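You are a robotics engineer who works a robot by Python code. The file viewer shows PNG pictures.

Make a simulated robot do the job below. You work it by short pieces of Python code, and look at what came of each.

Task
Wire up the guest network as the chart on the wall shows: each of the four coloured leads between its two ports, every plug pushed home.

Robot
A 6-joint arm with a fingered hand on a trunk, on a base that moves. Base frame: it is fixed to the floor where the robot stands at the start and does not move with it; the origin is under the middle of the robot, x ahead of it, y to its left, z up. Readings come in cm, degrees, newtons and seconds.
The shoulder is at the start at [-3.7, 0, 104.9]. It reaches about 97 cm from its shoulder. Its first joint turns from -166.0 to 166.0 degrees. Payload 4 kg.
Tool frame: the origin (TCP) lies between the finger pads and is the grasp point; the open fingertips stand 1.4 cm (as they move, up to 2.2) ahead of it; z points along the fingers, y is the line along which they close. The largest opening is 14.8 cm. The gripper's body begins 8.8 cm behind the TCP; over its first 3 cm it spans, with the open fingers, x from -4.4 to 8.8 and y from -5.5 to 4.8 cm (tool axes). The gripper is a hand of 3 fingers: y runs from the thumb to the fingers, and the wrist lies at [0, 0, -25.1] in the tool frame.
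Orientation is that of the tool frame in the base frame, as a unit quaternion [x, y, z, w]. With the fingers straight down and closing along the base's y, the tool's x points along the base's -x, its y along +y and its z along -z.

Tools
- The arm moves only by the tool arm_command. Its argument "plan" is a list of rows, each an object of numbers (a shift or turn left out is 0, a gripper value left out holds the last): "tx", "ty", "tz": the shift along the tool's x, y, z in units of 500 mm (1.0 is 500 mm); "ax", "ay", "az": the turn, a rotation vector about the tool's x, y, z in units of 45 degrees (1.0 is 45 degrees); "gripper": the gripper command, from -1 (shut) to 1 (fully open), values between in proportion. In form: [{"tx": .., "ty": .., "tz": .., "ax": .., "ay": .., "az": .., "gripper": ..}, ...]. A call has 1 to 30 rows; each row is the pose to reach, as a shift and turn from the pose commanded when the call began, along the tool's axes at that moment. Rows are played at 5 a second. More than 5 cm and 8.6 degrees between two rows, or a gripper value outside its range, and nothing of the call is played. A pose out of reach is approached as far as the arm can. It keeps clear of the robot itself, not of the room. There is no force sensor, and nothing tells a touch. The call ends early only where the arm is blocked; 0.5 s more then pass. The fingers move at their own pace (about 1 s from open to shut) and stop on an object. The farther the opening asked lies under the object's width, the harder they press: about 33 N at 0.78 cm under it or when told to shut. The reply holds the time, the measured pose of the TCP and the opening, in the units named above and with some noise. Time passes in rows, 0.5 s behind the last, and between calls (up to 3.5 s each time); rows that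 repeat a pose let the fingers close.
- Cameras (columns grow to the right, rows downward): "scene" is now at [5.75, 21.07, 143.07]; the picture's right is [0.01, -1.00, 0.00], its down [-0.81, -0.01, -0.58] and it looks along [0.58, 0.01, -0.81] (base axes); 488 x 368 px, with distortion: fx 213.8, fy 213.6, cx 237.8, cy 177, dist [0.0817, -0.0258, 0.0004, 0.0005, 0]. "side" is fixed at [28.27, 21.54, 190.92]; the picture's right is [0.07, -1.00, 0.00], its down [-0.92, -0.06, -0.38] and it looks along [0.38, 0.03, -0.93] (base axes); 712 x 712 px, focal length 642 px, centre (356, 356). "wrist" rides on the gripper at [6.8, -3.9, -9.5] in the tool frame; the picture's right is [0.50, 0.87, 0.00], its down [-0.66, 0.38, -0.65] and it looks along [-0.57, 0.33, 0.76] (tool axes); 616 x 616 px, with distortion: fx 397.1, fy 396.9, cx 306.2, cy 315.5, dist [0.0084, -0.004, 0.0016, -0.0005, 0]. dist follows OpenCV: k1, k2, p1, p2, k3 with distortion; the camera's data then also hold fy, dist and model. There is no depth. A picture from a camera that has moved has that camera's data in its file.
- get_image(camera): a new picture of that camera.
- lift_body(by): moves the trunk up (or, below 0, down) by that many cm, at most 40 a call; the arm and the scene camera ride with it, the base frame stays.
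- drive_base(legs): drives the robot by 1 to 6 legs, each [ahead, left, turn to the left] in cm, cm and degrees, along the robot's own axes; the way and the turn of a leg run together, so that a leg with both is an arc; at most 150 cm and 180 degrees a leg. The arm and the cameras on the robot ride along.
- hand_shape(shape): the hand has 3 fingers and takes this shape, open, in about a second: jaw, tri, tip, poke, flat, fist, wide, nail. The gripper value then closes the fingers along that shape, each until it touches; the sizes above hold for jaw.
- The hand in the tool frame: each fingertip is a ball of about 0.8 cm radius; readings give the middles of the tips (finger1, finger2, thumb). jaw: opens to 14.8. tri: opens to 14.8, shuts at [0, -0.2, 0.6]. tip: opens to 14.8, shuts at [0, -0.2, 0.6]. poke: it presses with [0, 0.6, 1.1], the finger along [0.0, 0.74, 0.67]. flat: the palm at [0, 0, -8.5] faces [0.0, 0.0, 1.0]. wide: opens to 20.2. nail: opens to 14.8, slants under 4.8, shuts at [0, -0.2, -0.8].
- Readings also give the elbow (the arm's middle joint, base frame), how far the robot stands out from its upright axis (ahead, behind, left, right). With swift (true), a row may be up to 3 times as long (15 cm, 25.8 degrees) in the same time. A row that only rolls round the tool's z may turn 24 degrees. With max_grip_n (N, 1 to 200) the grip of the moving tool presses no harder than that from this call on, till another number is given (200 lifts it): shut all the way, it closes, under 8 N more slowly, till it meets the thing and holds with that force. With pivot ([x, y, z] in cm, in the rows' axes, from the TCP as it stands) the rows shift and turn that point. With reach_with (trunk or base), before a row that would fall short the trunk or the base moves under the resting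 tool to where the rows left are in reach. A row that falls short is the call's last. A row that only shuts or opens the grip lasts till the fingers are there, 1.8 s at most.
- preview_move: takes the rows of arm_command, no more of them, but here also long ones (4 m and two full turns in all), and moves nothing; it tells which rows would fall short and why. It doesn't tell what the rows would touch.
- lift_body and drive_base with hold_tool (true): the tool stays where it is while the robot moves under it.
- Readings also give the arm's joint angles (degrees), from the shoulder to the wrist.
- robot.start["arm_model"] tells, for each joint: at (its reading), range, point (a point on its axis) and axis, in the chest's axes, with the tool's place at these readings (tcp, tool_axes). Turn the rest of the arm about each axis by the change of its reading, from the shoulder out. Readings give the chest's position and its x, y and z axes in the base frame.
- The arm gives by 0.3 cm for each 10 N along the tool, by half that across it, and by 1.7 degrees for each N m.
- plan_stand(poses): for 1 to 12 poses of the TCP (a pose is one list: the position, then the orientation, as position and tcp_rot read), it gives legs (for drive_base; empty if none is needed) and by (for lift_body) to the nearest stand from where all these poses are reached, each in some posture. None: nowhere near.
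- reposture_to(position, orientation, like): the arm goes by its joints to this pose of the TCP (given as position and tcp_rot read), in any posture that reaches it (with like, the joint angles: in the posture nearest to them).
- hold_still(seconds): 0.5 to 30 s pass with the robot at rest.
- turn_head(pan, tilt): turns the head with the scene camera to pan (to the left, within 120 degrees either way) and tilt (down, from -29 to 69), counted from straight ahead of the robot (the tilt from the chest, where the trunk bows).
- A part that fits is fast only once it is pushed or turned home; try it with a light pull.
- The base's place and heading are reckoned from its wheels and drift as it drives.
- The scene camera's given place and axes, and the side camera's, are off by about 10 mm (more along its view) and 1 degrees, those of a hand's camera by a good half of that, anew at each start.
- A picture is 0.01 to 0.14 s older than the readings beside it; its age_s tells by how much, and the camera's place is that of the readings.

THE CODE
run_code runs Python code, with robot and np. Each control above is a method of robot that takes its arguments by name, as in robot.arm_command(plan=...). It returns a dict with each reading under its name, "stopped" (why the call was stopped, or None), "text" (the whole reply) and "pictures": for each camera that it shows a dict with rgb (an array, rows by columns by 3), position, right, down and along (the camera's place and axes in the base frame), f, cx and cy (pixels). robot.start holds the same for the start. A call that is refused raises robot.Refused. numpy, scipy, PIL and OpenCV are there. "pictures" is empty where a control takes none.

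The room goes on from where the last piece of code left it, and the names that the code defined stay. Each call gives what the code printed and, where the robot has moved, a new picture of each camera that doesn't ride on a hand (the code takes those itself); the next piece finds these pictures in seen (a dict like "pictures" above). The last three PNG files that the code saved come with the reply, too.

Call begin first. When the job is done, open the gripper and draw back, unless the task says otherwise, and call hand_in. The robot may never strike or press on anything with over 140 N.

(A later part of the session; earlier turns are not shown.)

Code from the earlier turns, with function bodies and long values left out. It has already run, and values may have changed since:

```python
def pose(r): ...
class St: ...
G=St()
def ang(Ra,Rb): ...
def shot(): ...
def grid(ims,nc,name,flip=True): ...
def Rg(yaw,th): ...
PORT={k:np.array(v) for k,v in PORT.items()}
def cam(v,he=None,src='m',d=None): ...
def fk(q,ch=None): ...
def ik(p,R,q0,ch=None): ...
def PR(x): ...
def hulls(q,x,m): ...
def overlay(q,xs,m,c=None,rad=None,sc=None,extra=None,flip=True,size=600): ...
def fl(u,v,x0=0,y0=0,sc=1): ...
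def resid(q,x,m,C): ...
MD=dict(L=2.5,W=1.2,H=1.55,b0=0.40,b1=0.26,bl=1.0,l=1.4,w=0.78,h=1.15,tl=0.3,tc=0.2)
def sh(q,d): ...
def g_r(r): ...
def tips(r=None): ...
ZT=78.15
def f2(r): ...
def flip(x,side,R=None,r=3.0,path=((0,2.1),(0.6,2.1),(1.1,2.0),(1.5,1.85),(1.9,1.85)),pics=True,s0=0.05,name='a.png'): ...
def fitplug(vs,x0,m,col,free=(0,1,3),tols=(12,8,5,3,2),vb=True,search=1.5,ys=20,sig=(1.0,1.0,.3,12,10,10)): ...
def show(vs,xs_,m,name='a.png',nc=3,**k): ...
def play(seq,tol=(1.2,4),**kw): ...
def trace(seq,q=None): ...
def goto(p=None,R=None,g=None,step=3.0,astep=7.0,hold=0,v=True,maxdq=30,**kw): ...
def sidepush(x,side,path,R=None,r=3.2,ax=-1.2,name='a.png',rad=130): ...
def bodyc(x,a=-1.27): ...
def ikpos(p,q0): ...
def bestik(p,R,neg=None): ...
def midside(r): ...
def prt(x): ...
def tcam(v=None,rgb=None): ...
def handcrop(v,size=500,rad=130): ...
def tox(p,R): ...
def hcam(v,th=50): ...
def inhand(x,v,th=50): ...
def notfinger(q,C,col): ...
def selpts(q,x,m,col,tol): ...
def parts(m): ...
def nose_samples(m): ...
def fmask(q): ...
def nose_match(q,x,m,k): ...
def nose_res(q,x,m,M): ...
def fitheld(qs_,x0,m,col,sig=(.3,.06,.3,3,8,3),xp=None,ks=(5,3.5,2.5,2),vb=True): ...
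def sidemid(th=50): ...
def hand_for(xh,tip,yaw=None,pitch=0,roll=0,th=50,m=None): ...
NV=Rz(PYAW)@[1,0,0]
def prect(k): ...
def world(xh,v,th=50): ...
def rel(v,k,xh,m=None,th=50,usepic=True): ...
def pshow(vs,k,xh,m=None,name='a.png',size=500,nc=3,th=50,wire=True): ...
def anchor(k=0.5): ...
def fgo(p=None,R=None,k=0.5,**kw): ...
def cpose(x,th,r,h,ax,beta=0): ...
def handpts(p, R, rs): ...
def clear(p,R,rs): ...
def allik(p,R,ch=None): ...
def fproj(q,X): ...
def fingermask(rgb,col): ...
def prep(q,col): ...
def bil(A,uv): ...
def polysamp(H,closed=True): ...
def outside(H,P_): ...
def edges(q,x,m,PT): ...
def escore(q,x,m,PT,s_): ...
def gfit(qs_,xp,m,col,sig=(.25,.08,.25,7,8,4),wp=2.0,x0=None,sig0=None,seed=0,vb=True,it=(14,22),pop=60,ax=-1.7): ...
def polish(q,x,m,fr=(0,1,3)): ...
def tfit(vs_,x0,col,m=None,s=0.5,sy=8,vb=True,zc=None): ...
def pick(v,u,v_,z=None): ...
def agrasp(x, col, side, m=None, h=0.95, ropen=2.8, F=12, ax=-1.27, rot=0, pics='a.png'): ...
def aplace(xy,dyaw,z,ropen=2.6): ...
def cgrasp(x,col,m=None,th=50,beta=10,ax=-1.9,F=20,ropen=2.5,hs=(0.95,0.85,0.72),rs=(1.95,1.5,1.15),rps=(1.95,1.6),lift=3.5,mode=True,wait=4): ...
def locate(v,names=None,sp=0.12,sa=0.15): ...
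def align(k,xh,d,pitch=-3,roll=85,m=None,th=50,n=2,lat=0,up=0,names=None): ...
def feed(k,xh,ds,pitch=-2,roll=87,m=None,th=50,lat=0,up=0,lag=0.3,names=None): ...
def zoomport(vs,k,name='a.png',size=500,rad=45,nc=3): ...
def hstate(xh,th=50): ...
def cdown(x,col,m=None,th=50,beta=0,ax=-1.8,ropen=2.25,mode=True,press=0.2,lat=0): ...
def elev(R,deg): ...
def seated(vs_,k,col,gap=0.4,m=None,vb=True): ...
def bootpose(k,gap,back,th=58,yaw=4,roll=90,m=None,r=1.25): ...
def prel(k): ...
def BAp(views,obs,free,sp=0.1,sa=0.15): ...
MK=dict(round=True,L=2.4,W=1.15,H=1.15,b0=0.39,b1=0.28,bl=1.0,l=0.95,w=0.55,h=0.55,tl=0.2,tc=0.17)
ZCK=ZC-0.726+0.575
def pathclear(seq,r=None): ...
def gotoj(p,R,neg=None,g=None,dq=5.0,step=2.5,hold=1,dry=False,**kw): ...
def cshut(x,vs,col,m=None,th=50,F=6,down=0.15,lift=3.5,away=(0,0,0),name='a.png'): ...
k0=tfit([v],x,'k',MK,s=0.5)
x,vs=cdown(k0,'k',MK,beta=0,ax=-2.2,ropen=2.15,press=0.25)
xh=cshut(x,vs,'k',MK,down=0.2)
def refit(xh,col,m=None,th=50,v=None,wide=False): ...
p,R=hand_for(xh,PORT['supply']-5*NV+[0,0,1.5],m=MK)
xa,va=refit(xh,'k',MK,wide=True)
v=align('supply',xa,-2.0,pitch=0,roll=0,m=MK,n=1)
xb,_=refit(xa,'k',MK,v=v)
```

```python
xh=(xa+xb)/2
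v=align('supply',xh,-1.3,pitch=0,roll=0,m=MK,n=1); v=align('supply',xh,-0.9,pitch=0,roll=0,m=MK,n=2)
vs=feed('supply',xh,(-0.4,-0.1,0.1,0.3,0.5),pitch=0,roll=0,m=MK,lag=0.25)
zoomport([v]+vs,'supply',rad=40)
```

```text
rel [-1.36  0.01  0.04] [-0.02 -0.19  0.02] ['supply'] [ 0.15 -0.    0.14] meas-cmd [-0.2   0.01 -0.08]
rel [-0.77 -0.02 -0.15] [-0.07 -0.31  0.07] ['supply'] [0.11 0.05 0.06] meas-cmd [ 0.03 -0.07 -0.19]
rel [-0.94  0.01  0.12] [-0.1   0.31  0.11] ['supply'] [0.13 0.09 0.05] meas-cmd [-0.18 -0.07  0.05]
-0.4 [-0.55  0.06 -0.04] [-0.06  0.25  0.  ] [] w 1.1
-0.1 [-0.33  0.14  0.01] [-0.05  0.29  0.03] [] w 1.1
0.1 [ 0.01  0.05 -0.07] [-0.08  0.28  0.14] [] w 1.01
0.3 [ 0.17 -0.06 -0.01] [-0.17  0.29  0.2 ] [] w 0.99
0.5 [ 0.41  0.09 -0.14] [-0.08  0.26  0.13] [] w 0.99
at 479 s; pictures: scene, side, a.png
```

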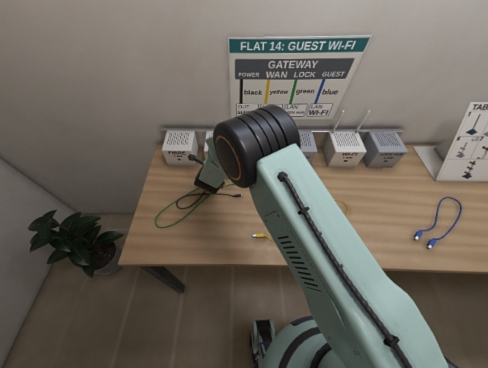

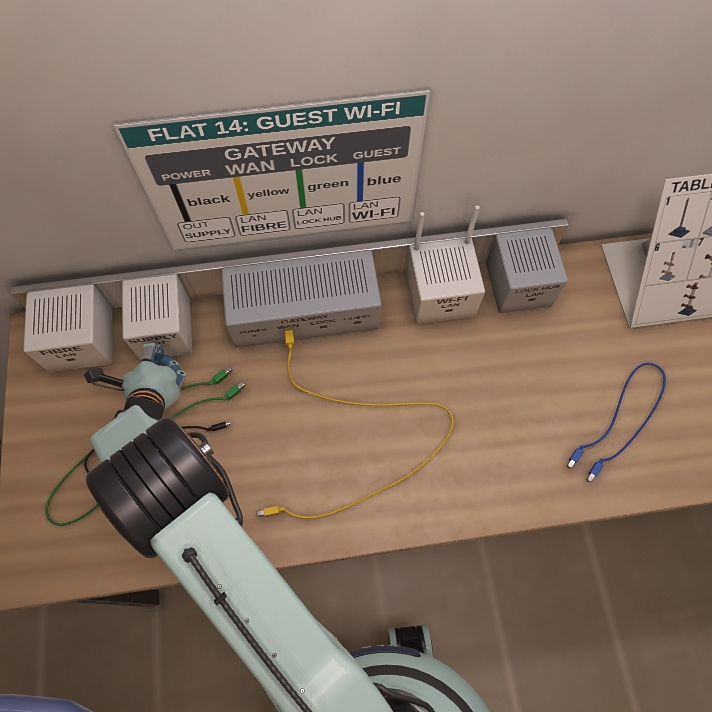

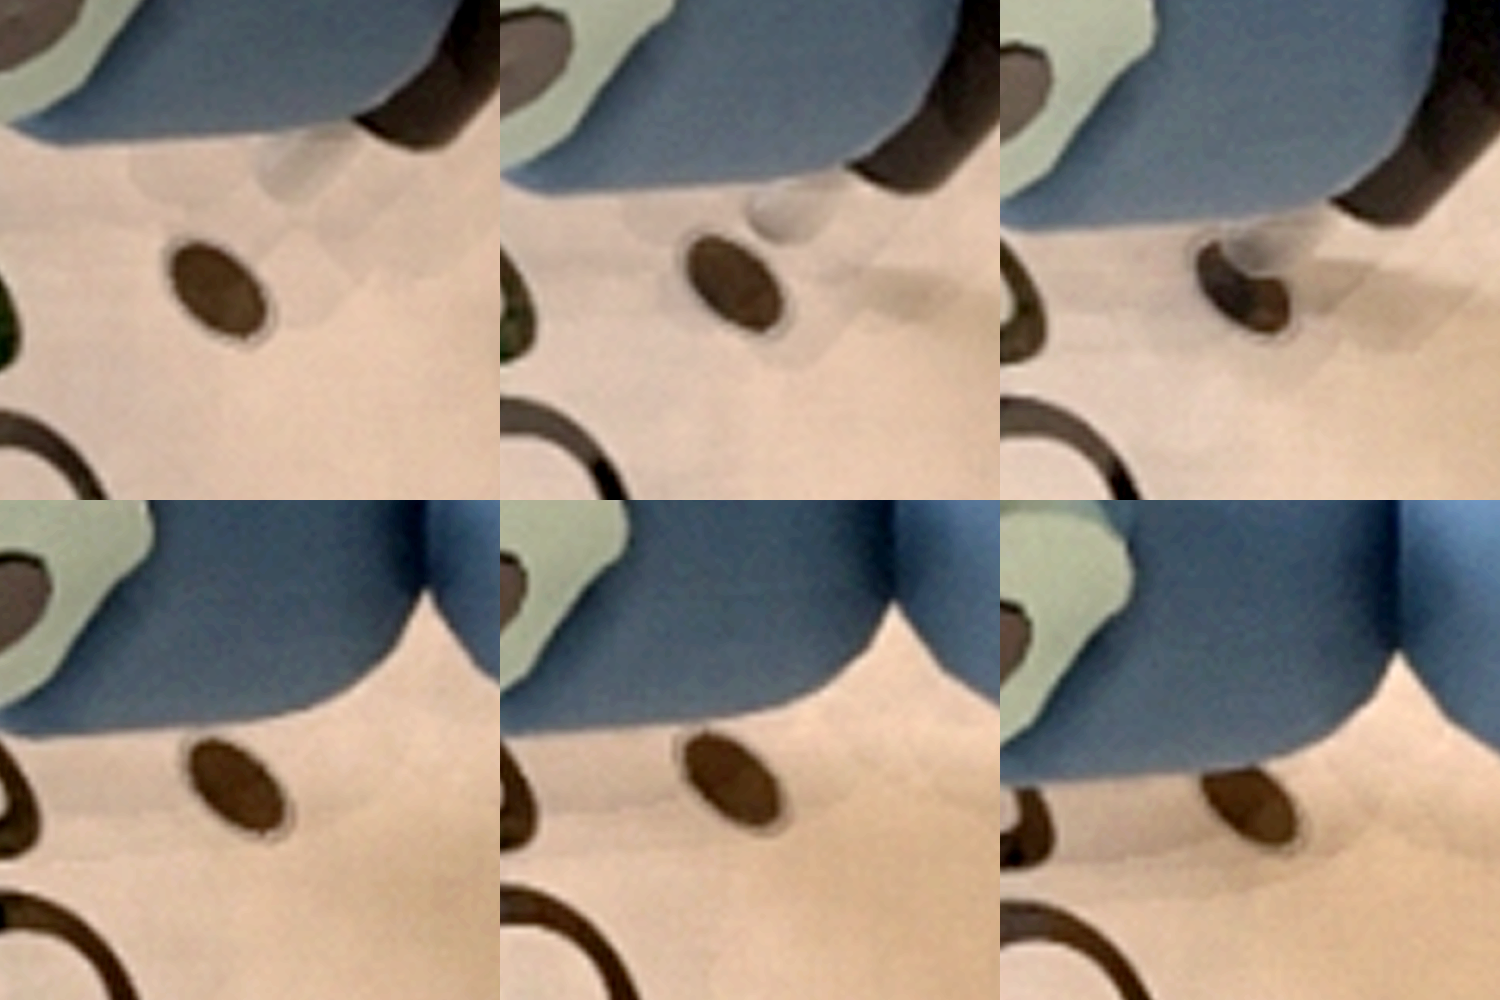

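```python
print(G.last['fingertips'])
goto(G.p-2*NV,step=0.6,v=False); va=shot()
grid([handcrop(v,500,130) for v in vs[:4]+[va]],3,'b.png',False)
fgo(G.p+[-4,0,2],g=g_r(4.5),hold=2); vb=shot()
fgo((70,30,93),Rg(0,50)); 
grid([va,vb],2,'a.png')
```

```text
[[0.58, 0.43, 0.28], [-0.77, 0.38, 0.29], [0.01, -0.76, 0.42]]
at [74.64 43.24 85.8 ] err [-0.09 -0.1  -0.02] ang 0.30 w 7.42 q [-36.6, 51.2, 0.0, 104.9, 51.7, -38.5, 37.4]
at [69.75 29.9  93.18] err [-0.25 -0.1   0.18] ang 0.24 w 7.43 q [-25.1, 33.2, 0.0, 129.3, 32.4, -40.1, 48.9]
at 483 s; pictures: scene, side, b.png, a.png
```

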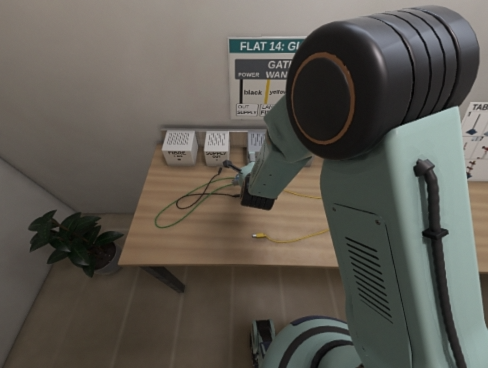

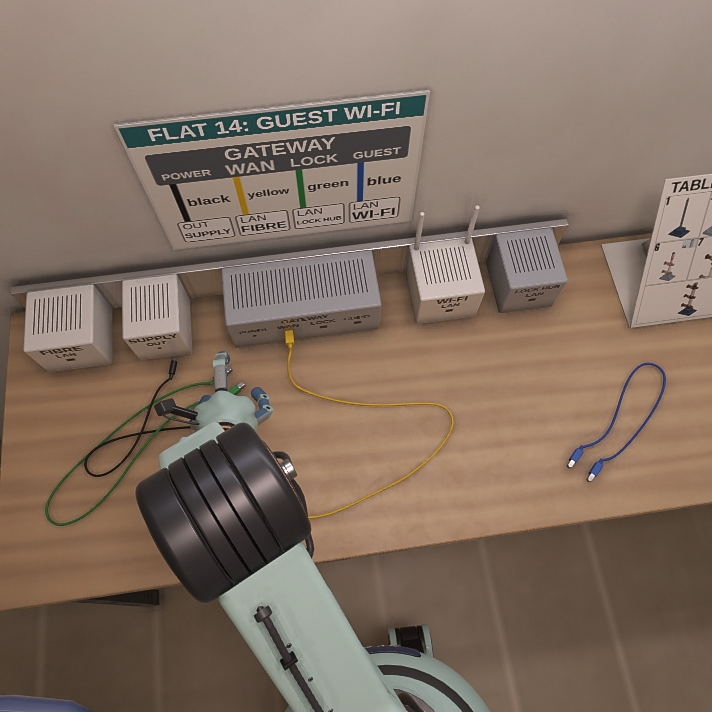

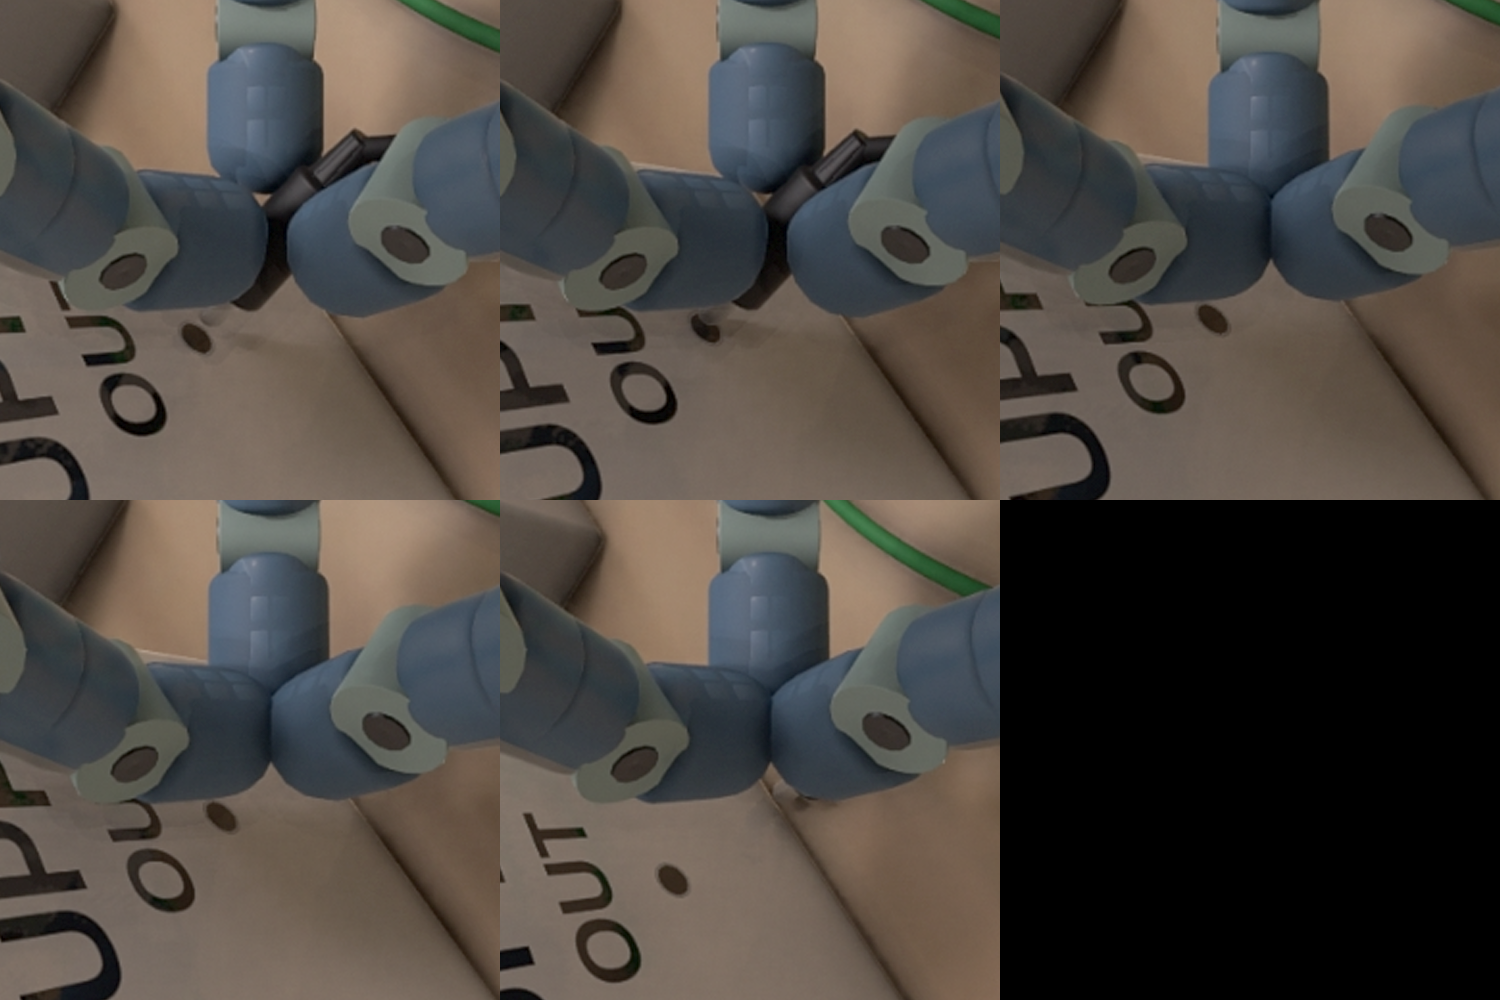

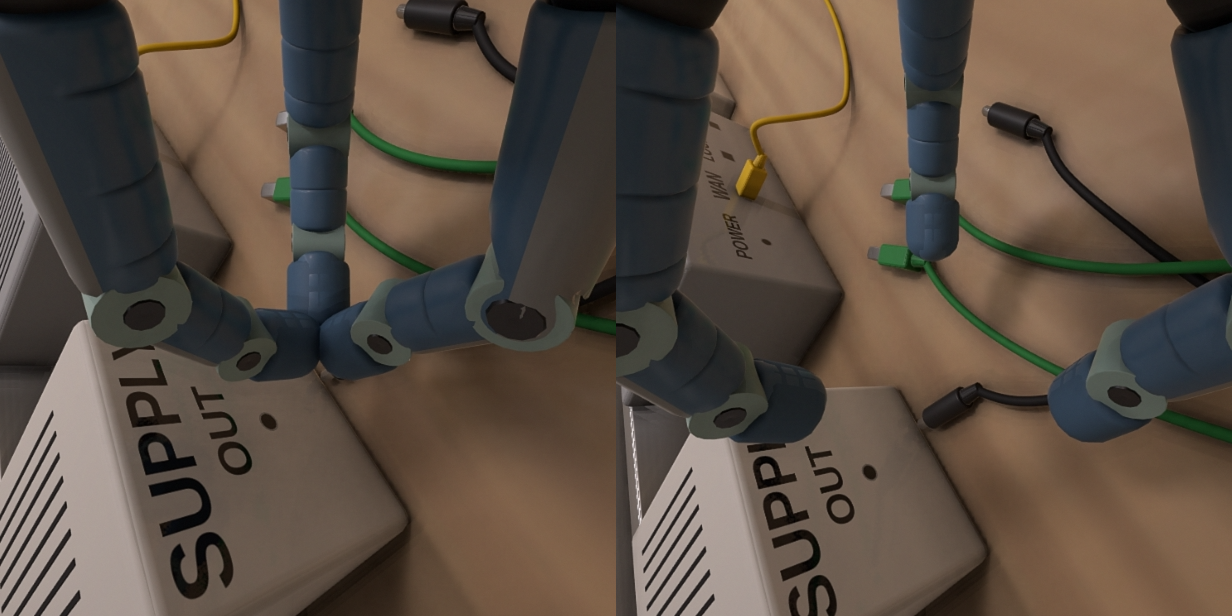

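```python
fgo((75,42,85),Rg(-20,55),hold=1); vc=shot()
a=pick(vb,312,422,ZCK);b=pick(vb,348,397,ZCK); x=np.r_[a,np.degrees(np.arctan2(*(a-b)[[1,0]])),0,0]; print(x)
k0=tfit([vb,vc],x,'k',MK,s=0.4)
show([vb,vc],k0,MK); grid([vc],1,'b.png')
for th in(55,57):
    p,R=cpose(k0,th,2.1,0.8,-1.8,0); H=handpts(p,R,[2.1]*3); print(np.round(H[:4,:3]@NV+H[:4,3]-PORT['wan']@NV,2))
```

```text
at [74.82 41.98 85.06] err [-0.18 -0.02  0.06] ang 0.35 w 7.43 q [-41.4, 57.9, 0.0, 94.0, 78.8, -50.4, 29.8]
[ 82.11  41.88  78.56 -11.94   0.     0.  ]
gfit [ 82.02  41.69  78.56 -14.6    0.     0.  ] tip [82.94 41.46 78.56] score 85.3
[-0.32 -0.67 -1.91 -6.87]
[-0.41 -0.84 -2.17 -7.18]
at 485 s; pictures: scene, side, a.png, b.png
```

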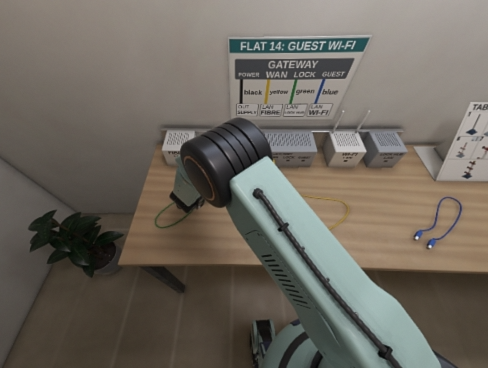

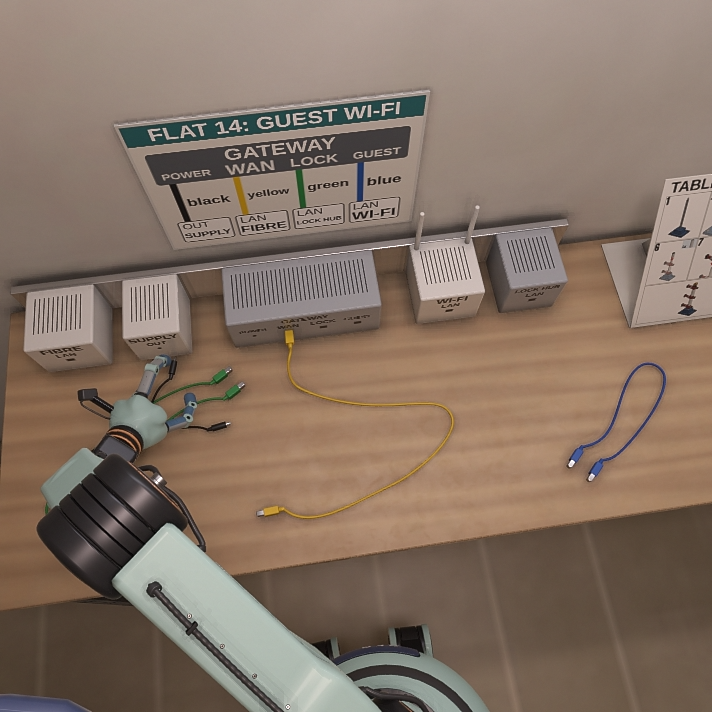

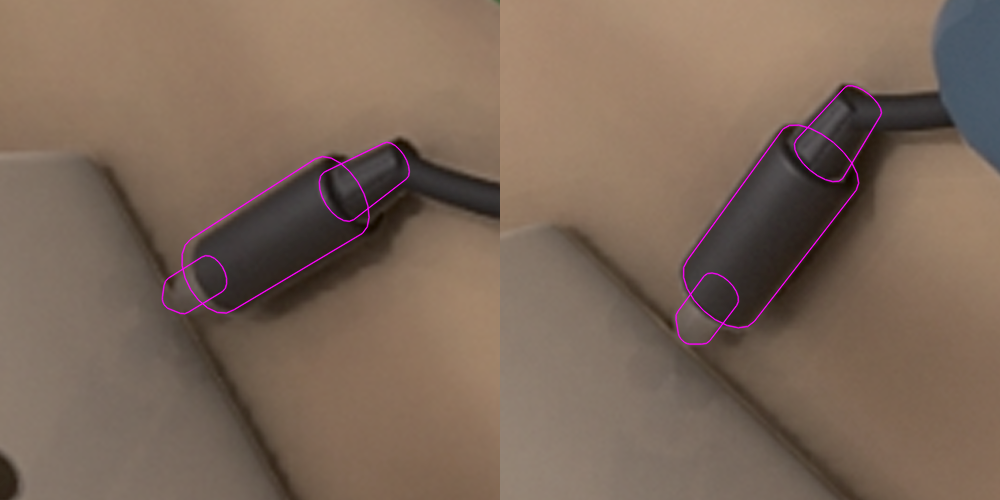

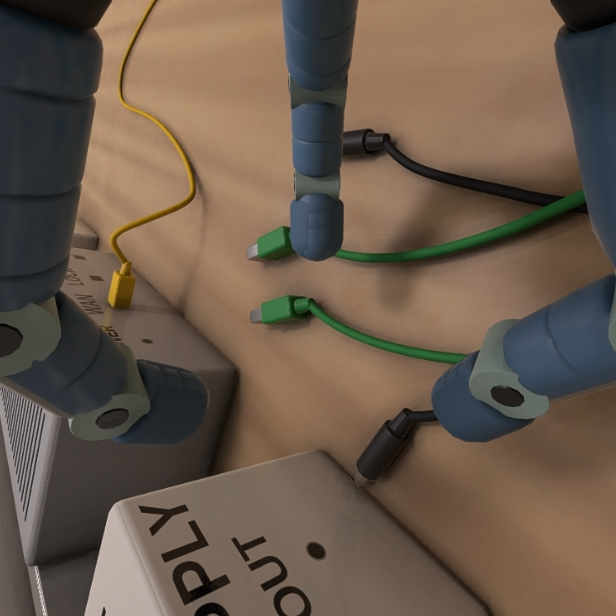

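```python
import inspect
print(MK,MD)
v=shot(); grid([v['rgb']],1,'a.png',True)
```

```text
{'round': True, 'L': 2.535, 'W': 1.135, 'H': 1.15, 'b0': 0.36, 'b1': 0.265, 'bl': 1.03, 'l': 0.95, 'w': 0.55, 'h': 0.55, 'tl': 0.215, 'tc': 0.155} {'L': 2.522, 'W': 1.236, 'H': 1.452, 'b0': 0.395, 'b1': 0.287, 'bl': 1.03, 'l': 1.349, 'w': 0.777, 'h': 1.121, 'tl': 0.198, 'tc': 0.25}
at 485 s; pictures: a.png
```

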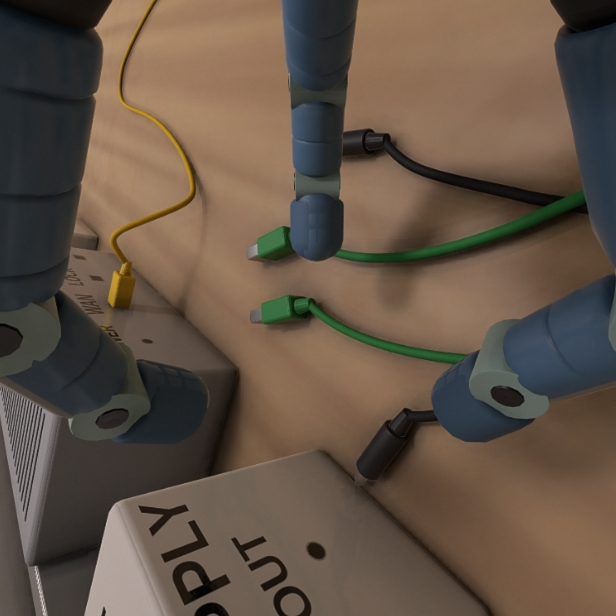

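```python
v=locate(shot()); print(v['ob'],v['d'])
x=tfit([v],k0,'k',MK,s=0.3)
p,R=cpose(x,57,2.1,0.6,-1.7,0); print(p,clear(p,R,[2.1]*3))
p,R=cpose(x,57,1.2,0.6,-1.7,0); print(p,clear(p,R,[1.2]*3))
grid([overlay(cam(v),x,MK,size=600,flip=False)],1,'a.png',False)
```

```text
['power', 'supply'] [-0.04  0.15  0.13  0.03 -0.02 -0.14]
gfit [ 82.09  41.72  78.56 -14.03   0.     0.  ] tip [83.01 41.49 78.56] score 149.1
[80.54 42.11 79.94] low -0.32 (part 8) front -0.25 (part 0)
[80.3  42.16 79.56] low -0.32 (part 8) front -0.96 (part 0)
at 485 s; pictures: a.png
```

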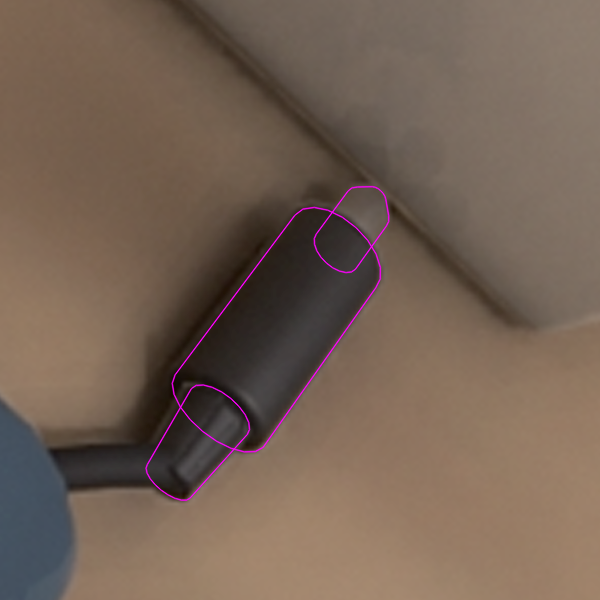

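```python
k0=x
x,vs=cdown(k0,'k',MK,th=57,ax=-1.72,ropen=2.1,press=0.25)
grid([overlay(cam(v),x,MK,size=600,rad=130,flip=False) for v in vs],2,'a.png',False)
```

```text
gfit [ 81.95  41.82  78.56 -14.19   0.     0.  ] tip [82.87 41.59 78.56] score 165.3
down [-0.25 -0.16  0.17] [-0.42 -0.26  3.14 -2.   -2.03  0.29 -2.11  1.56  0.38]
at 488 s; pictures: scene, side, a.png
```

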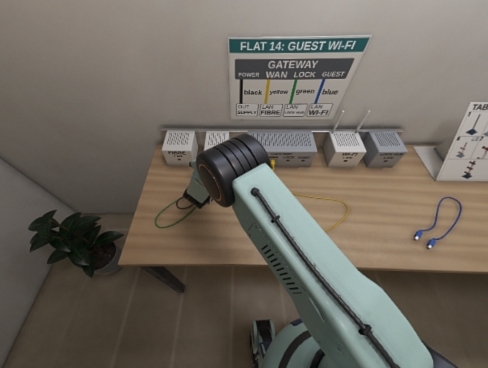

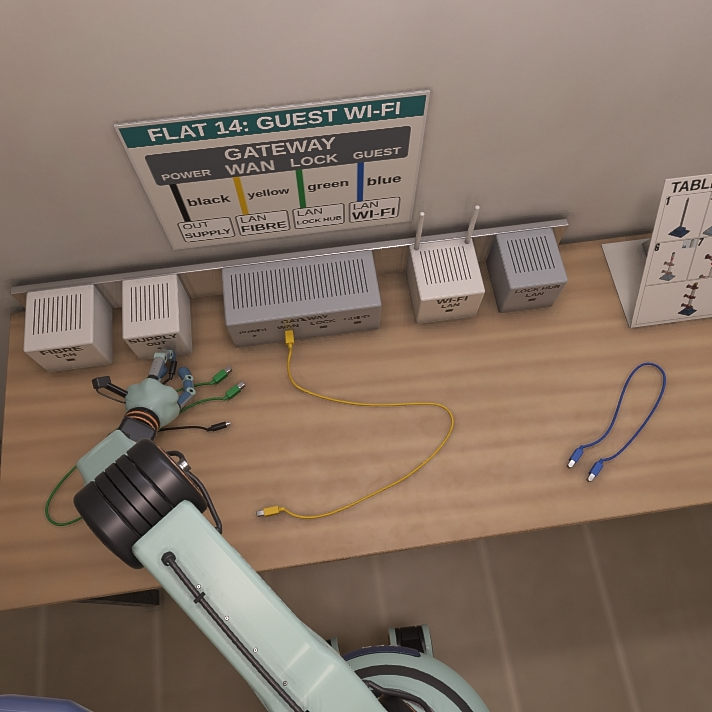

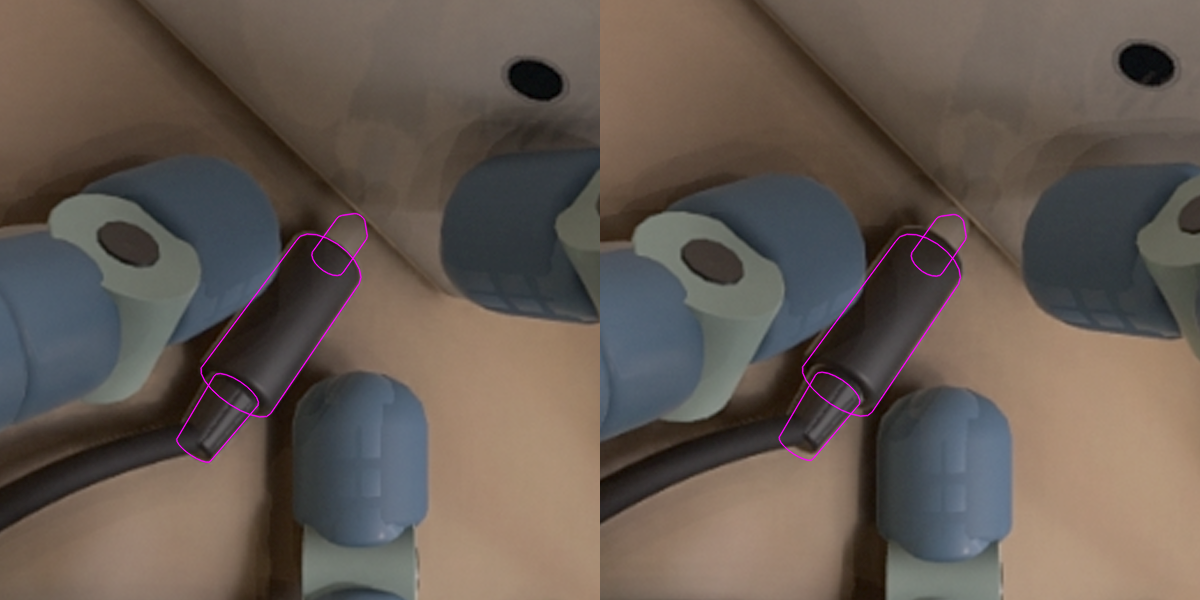

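```python
v=locate(shot()); x2=tfit([v],x,'k',MK,s=0.3)
H=handpts(v['pt'],v['Rt'],[2.1]*3); print(np.round(H,2)); print(clear(v['pt'],v['Rt'],[2.1]*3), v['d'], v['ob'])
print((tips()+v['d'][:3]-x2[:3])@PR(x2))
print(G.p-v['pt'],ang(G.R,v['Rt']))
```

```text
gfit [ 82.09  41.71  78.56 -14.08   0.     0.  ] tip [83.02 41.48 78.56] score 160.0
[[81.82 41.88 81.55  0.95]
 [81.4  41.98 83.66  0.95]
 [79.92 42.34 86.61  1.1 ]
 [74.73 43.62 87.75  1.3 ]
 [79.72 40.54 78.91  0.95]
 [77.76 39.65 79.09  0.95]
 [74.64 38.96 79.98  1.1 ]
 [71.42 41.51 83.59  1.3 ]
 [80.59 44.07 78.92  0.95]
 [79.27 45.76 79.11  0.95]
 [76.83 47.82 80.    1.1 ]
 [72.79 47.06 83.61  1.3 ]
 [74.54 46.14 89.29  0.  ]
 [71.69 46.84 91.2   0.  ]
 [63.43 49.48 98.08  0.  ]
 [74.3  43.72 89.82  0.  ]
 [71.45 44.42 91.73  0.  ]
 [63.14 46.46 98.74  0.  ]
 [73.38 41.48 89.28  0.  ]
 [70.53 42.18 91.19  0.  ]
 [61.99 43.66 98.06  0.  ]
 [72.03 40.01 87.8   0.  ]
 [69.18 40.71 89.71  0.  ]
 [60.3  41.82 96.21  0.  ]
 [70.6  39.7  85.79  0.  ]
 [67.76 40.4  87.7   0.  ]
 [58.52 41.44 93.7   0.  ]
 [69.49 40.65 83.78  0.  ]
 [66.64 41.35 85.69  0.  ]
 [57.12 42.62 91.19  0.  ]
 [68.98 42.59 82.31  0.  ]
 [66.13 43.29 84.22  0.  ]
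 [56.49 45.04 89.35  0.  ]
 [69.22 45.   81.78  0.  ]
 [66.37 45.7  83.69  0.  ]
 [56.78 48.06 88.69  0.  ]
 [70.13 47.25 82.32  0.  ]
 [67.29 47.95 84.23  0.  ]
 [57.93 50.87 89.37  0.  ]
 [71.49 48.72 83.8   0.  ]
 [68.64 49.42 85.71  0.  ]
 [59.62 52.71 91.21  0.  ]
 [72.91 49.02 85.81  0.  ]
 [70.06 49.72 87.72  0.  ]
 [61.4  53.09 93.73  0.  ]
 [74.03 48.08 87.82  0.  ]
 [71.18 48.78 89.73  0.  ]
 [62.8  51.91 96.24  0.  ]
 [75.47 50.71 89.38  2.3 ]]
low -0.19 (part 4) front -0.49 (part 0) [ 0.   -0.05  0.06  0.01 -0.   -0.  ] ['supply']
[[-0.57 -0.24  3.2 ]
 [-2.16 -2.    0.35]
 [-2.26  1.59  0.44]]
[-0.19 -0.16 -0.06] 0.3302040065892795
at 488 s; pictures: none, as the robot has not moved
```

```python
x=x2
goto(G.p+[0,0,0.55],step=0.3,g=g_r(1.9),hold=2,v=False); v=locate(shot())
T=(tips()+v['d'][:3]-x[:3])@PR(x); print(T.ravel(), v['pt']-G.p)
mid=(T[1]+T[2])/2
d=np.array([-1.78-mid[0],-mid[1],0]); print(d)
goto(G.p+PR(x)@d,step=0.2,hold=1,v=False); va=locate(shot()); T=(tips()+va['d'][:3]-x[:3])@PR(x); print(T.ravel(),clear(va['pt'],va['Rt'],[1.9]*3))
goto(G.p-[0,0,0.55],step=0.2,hold=1,v=False); vb=locate(shot()); T=(tips()+vb['d'][:3]-x[:3])@PR(x); print(T.ravel(),clear(vb['pt'],vb['Rt'],[1.9]*3))
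grid([overlay(cam(v),x,MK,size=600,rad=130,flip=False) for v in (va,vb)],2,'a.png',False)
```

```text
[-0.69 -0.06  3.21 -2.22 -1.49  1.07 -2.18  1.59  0.91] [ 0.14  0.13 -0.02]
[ 0.42 -0.05  0.  ]
[-0.13 -0.19  3.17 -1.59 -1.63  0.87 -1.67  1.52  0.93] low 0.27 (part 4) front -0.18 (part 0)
[-0.05 -0.16  2.82 -1.51 -1.59  0.51 -1.59  1.55  0.58] low -0.13 (part 4) front -0.20 (part 0)
at 491 s; pictures: scene, side, a.png
```

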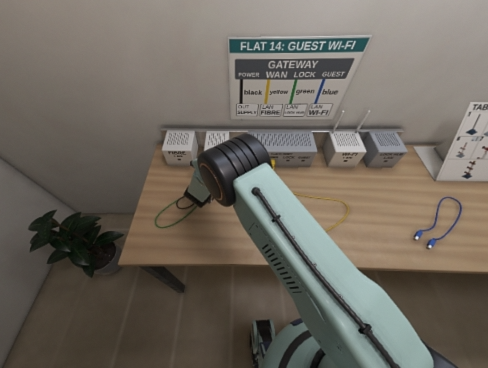

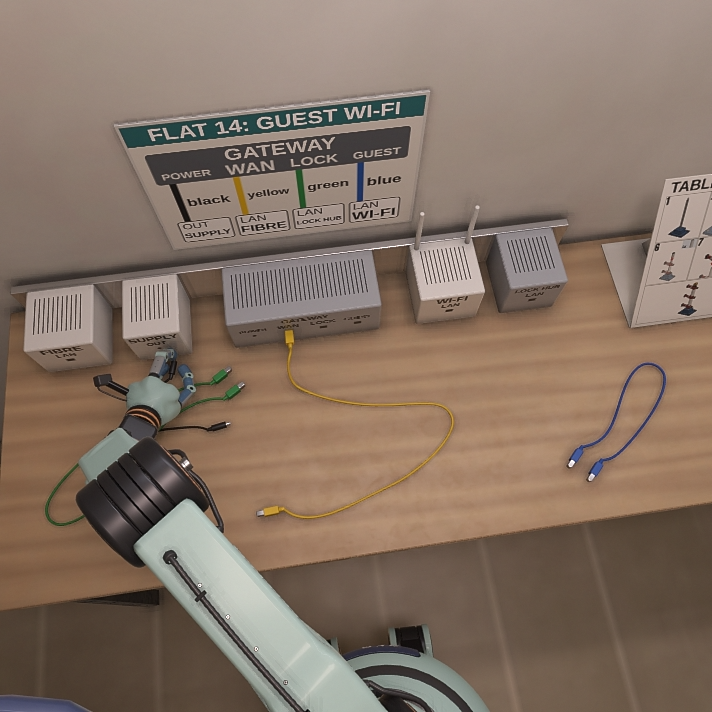

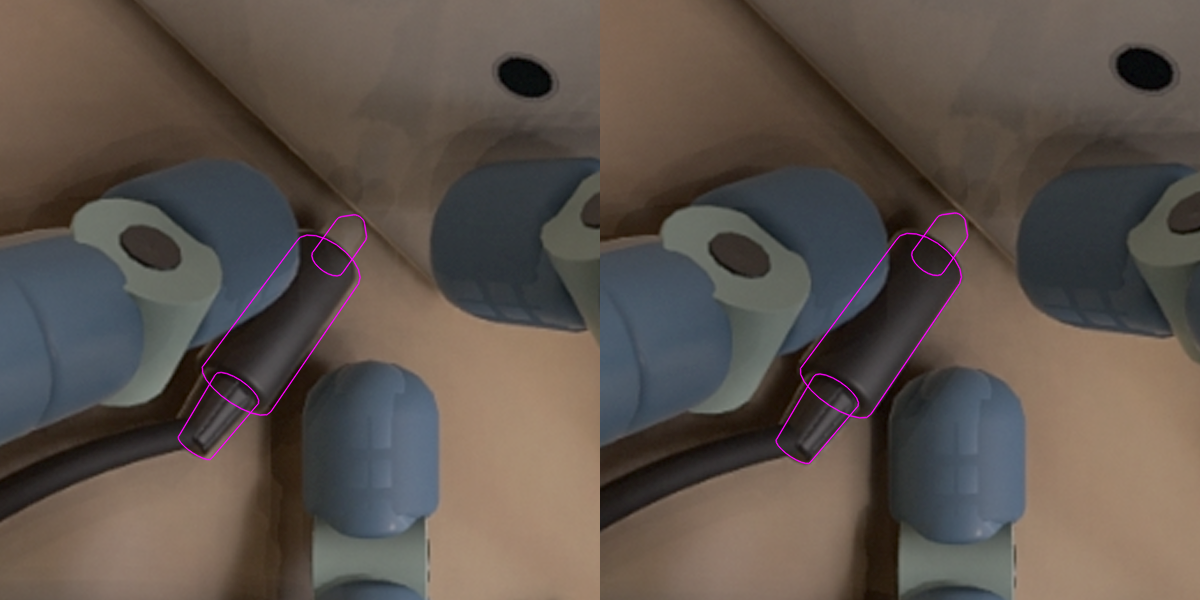

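```python
goto(G.p+PR(x)@[-0.28,0,0],step=0.2,hold=1,v=False)
goto(G.p-[0,0,0.3],step=0.2,hold=1,v=False); vb=shot(); print(((tips()-x[:3])@PR(x)).ravel())
xh=cshut(x,[vb],'k',MK,th=57,away=(-3,0,0))
```

```text
[-0.52 -0.22  2.51 -1.94 -1.88  0.19 -2.13  1.4   0.37]
shut 0.92 [-0.12  0.05  0.08] [-1.55 -0.1   1.44 -1.74 -1.3   0.6  -1.96  0.84  0.33]
gfit [ 1.69  0.07 -0.75  1.05 -2.51  0.  ] tip [ 2.64  0.08 -0.79] score 135.6
0.96 [-0.9   0.04  1.21 -1.43 -1.3   0.12 -1.48  1.16 -0.18]
at 497 s; pictures: scene, side, a.png
```

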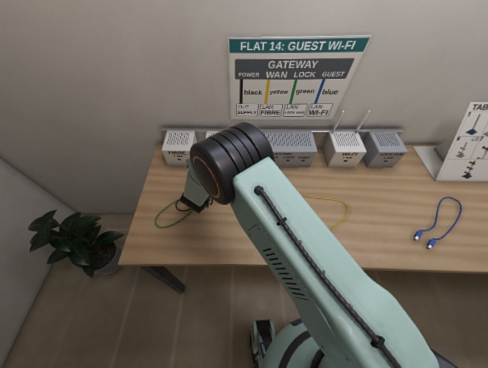

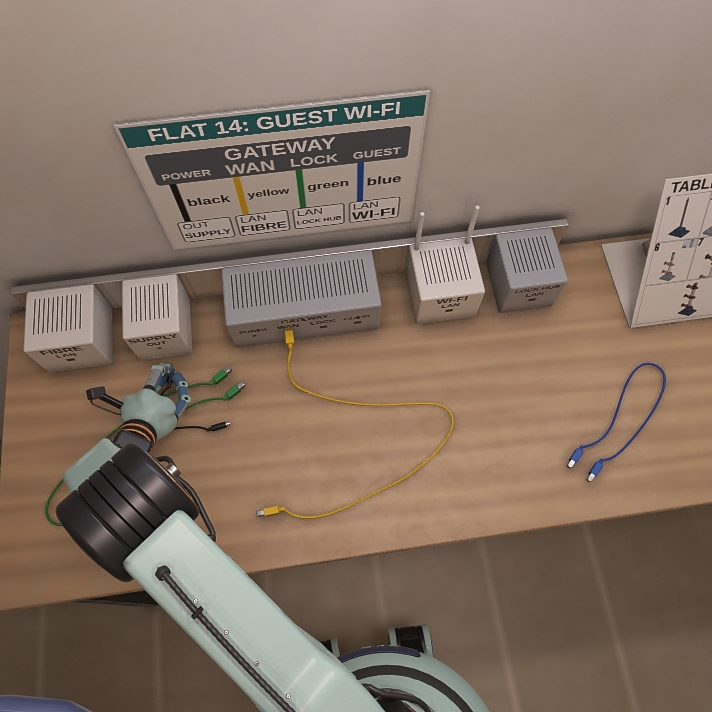

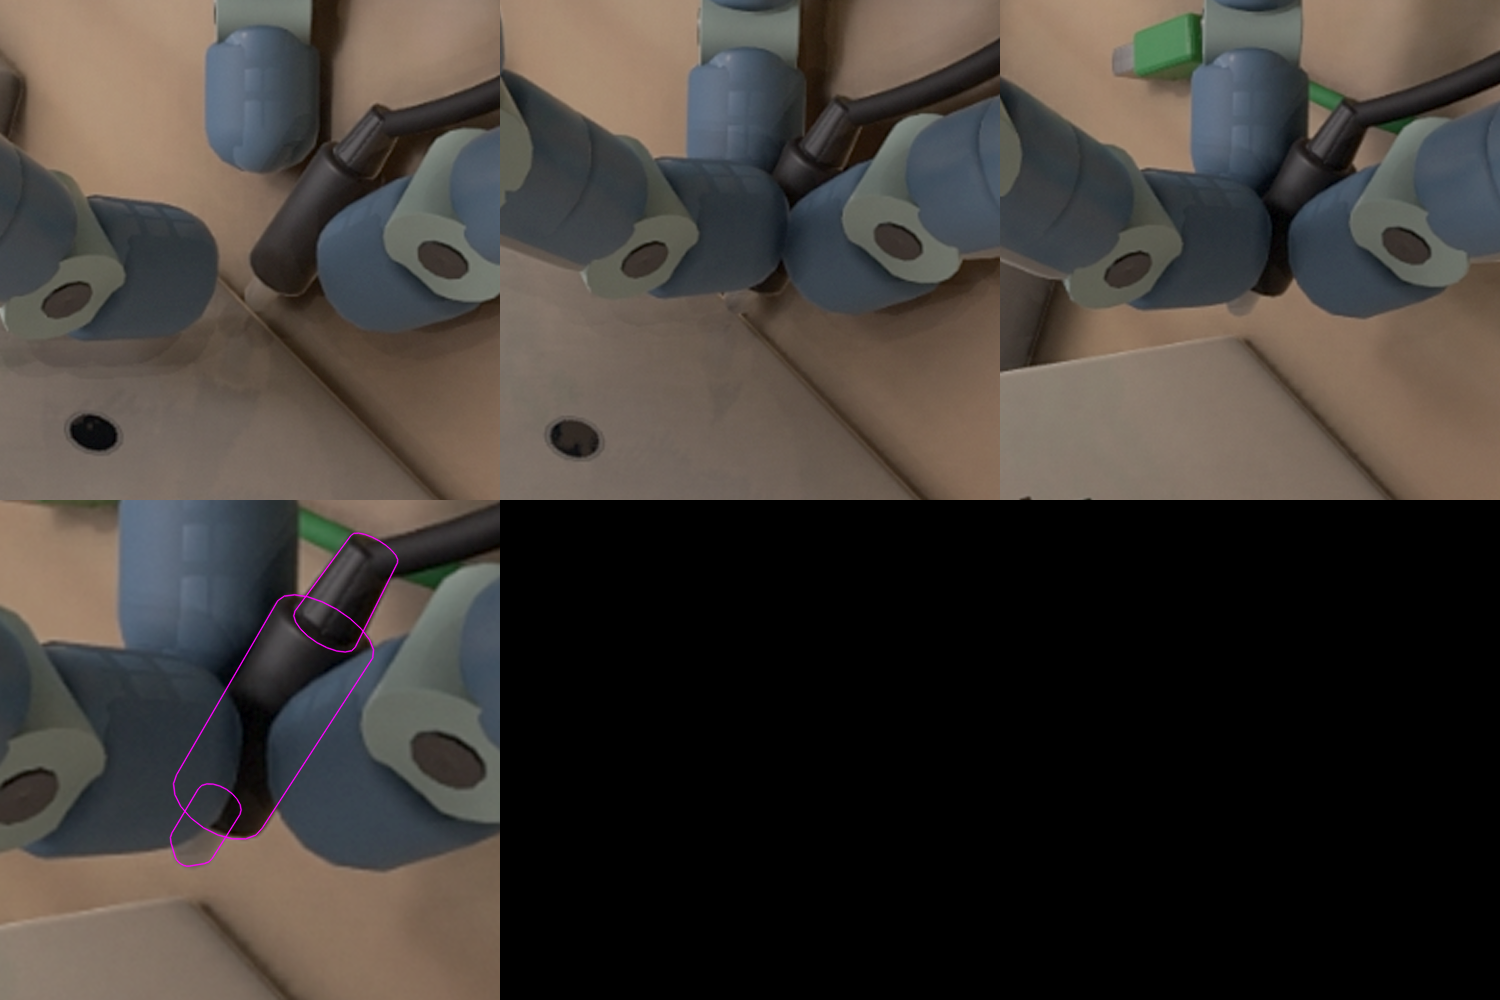

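```python
p,R=hand_for(xh,PORT['supply']-2.5*NV,pitch=0,roll=0,th=57,m=MK); print(p,clear(p,R,[1.3]*3))
fgo(p,R,step=1.0,astep=4,hold=1)
xh,v=refit(xh,'k',MK,57)
va=align('supply',xh,-1.0,pitch=0,roll=0,m=MK,th=57,n=3)
xh,vb=refit(xh,'k',MK,57); print(hstate(xh,57))
print(rel(locate(vb),'supply',xh,MK,57))
grid([overlay(cam(q),world(xh,q,57),MK,c=PORT['supply']-2*NV,size=600,rad=110,flip=False) for q in (v,vb)],2,'a.png',False)
```

```text
[78.14 43.33 83.47] low 3.56 (part 4) front -3.11 (part 0)
at [78.2  43.31 83.35] err [ 0.06 -0.02 -0.12] ang 0.44 w 0.97 q [-36.3, 60.2, 0.0, 97.3, 48.3, -49.0, 42.1]
gfit [ 1.66  0.06 -0.71  0.15 -2.66  0.  ] tip [ 2.61  0.06 -0.75] score 131.1
rel [-0.93  0.29 -0.14] [0.09 0.14 0.21] [] [0. 0. 0.] meas-cmd [ 0.07  0.28 -0.14]
rel [-0.9  -0.08  0.16] [ 0.02 -0.35 -0.34] ['supply'] [0.07 0.05 0.03] meas-cmd [ 0.03 -0.13  0.14]
rel [-1.04 -0.05  0.08] [0.06 0.18 0.15] ['supply'] [0.11 0.09 0.05] meas-cmd [-0.15 -0.14  0.02]
gfit [ 1.71  0.05 -0.78  0.5  -2.07  0.  ] tip [ 2.66  0.05 -0.82] score 121.5
[-0.92  0.05  1.25 -1.44 -1.29  0.16 -1.52  1.16 -0.14]
(array([-0.99, -0.05,  0.02]), array([0.41, 0.76, 0.13]), True)
at 500 s; pictures: scene, side, a.png
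```

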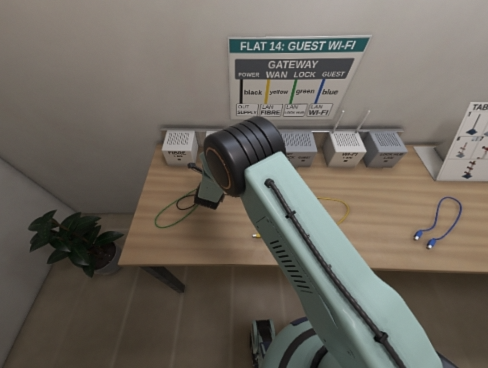

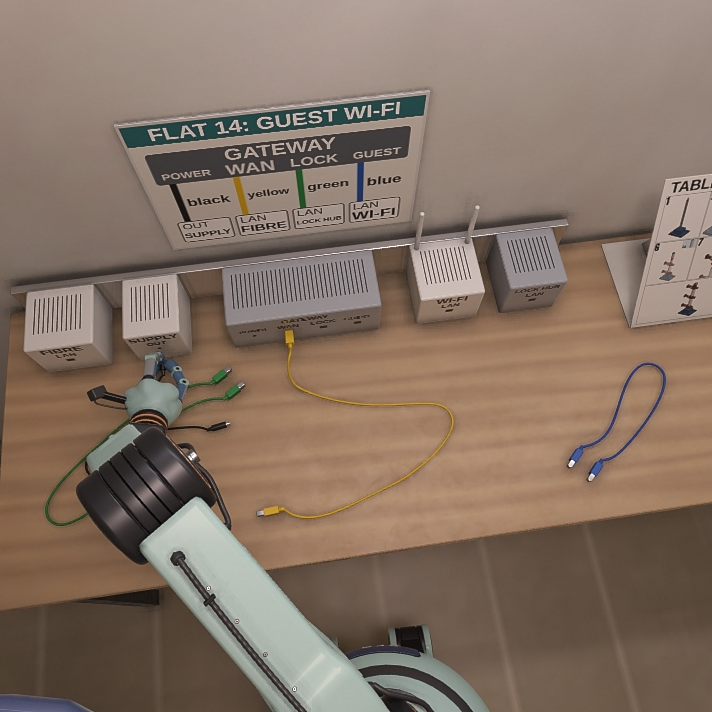

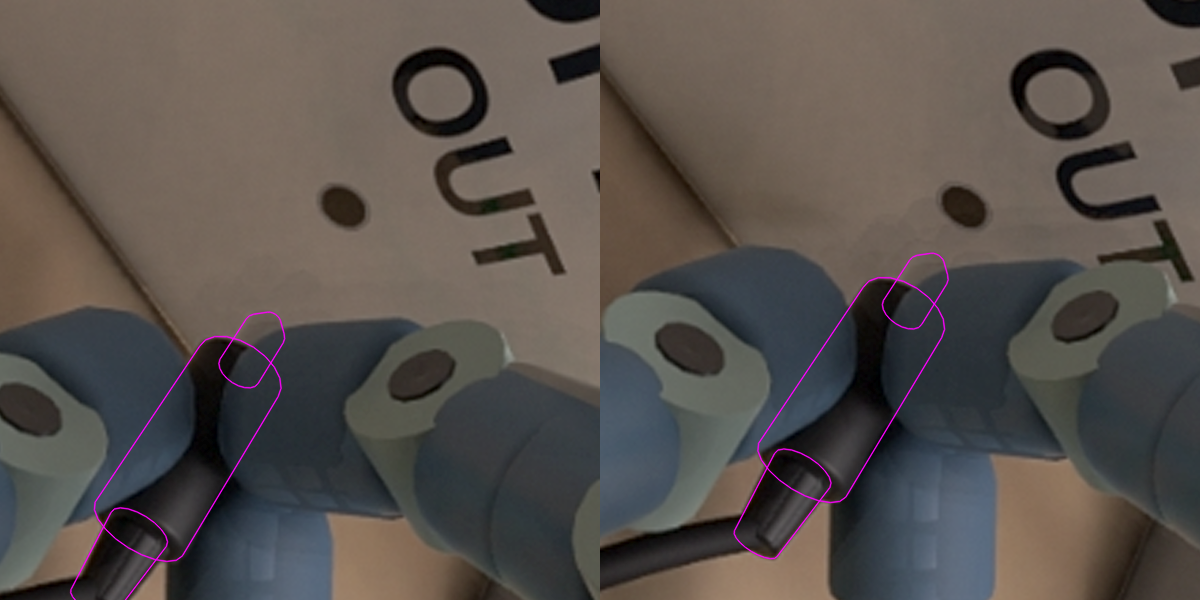

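```python
ft=np.array(G.last['fingertips']); print(ft,np.linalg.norm(ft[:,:2],axis=1))
vs=feed('supply',xh,[-0.5,-0.2],pitch=0,roll=0,m=MK,th=57)
xh2,vb=refit(xh,'k',MK,57,v=vs[-1]); print(hstate(xh2,57))
def zoomport2(vs,k,xh=None,m=None,th=50,name='a.png',size=500,rad=45,nc=3,back=0.35):
    ims=[]
    for v in vs:
        im=overlay(cam(v),np.zeros(6),None,c=PORT[k]-back*NV,size=size,rad=rad,flip=False).astype(float); lo,hi=np.percentile(im,[0.5,97]); ims.append(np.clip((im-lo)/(hi-lo)*230,0,255).astype(np.uint8))
    grid(ims,nc,name,False)
zoomport2(vs,'supply',nc=2,size=600,rad=40)
```

```text
[[ 0.8   0.36  0.43]
 [-0.91  0.93  0.55]
 [ 0.05 -1.35  0.62]] [0.88 1.3  1.35]
-0.5 [-0.52 -0.07 -0.  ] [-0.04 -0.06  0.13] [] w 0.97
-0.2 [-0.24 -0.04 -0.03] [-0.1  -0.05  0.13] [] w 0.97
gfit [ 1.75  0.07 -0.76  2.53  1.39  0.  ] tip [ 2.7   0.11 -0.74] score 125.0
[-0.88  0.06  1.28 -1.59 -1.27  0.2  -1.52  1.2  -0.07]
at 502 s; pictures: scene, side, a.png
```

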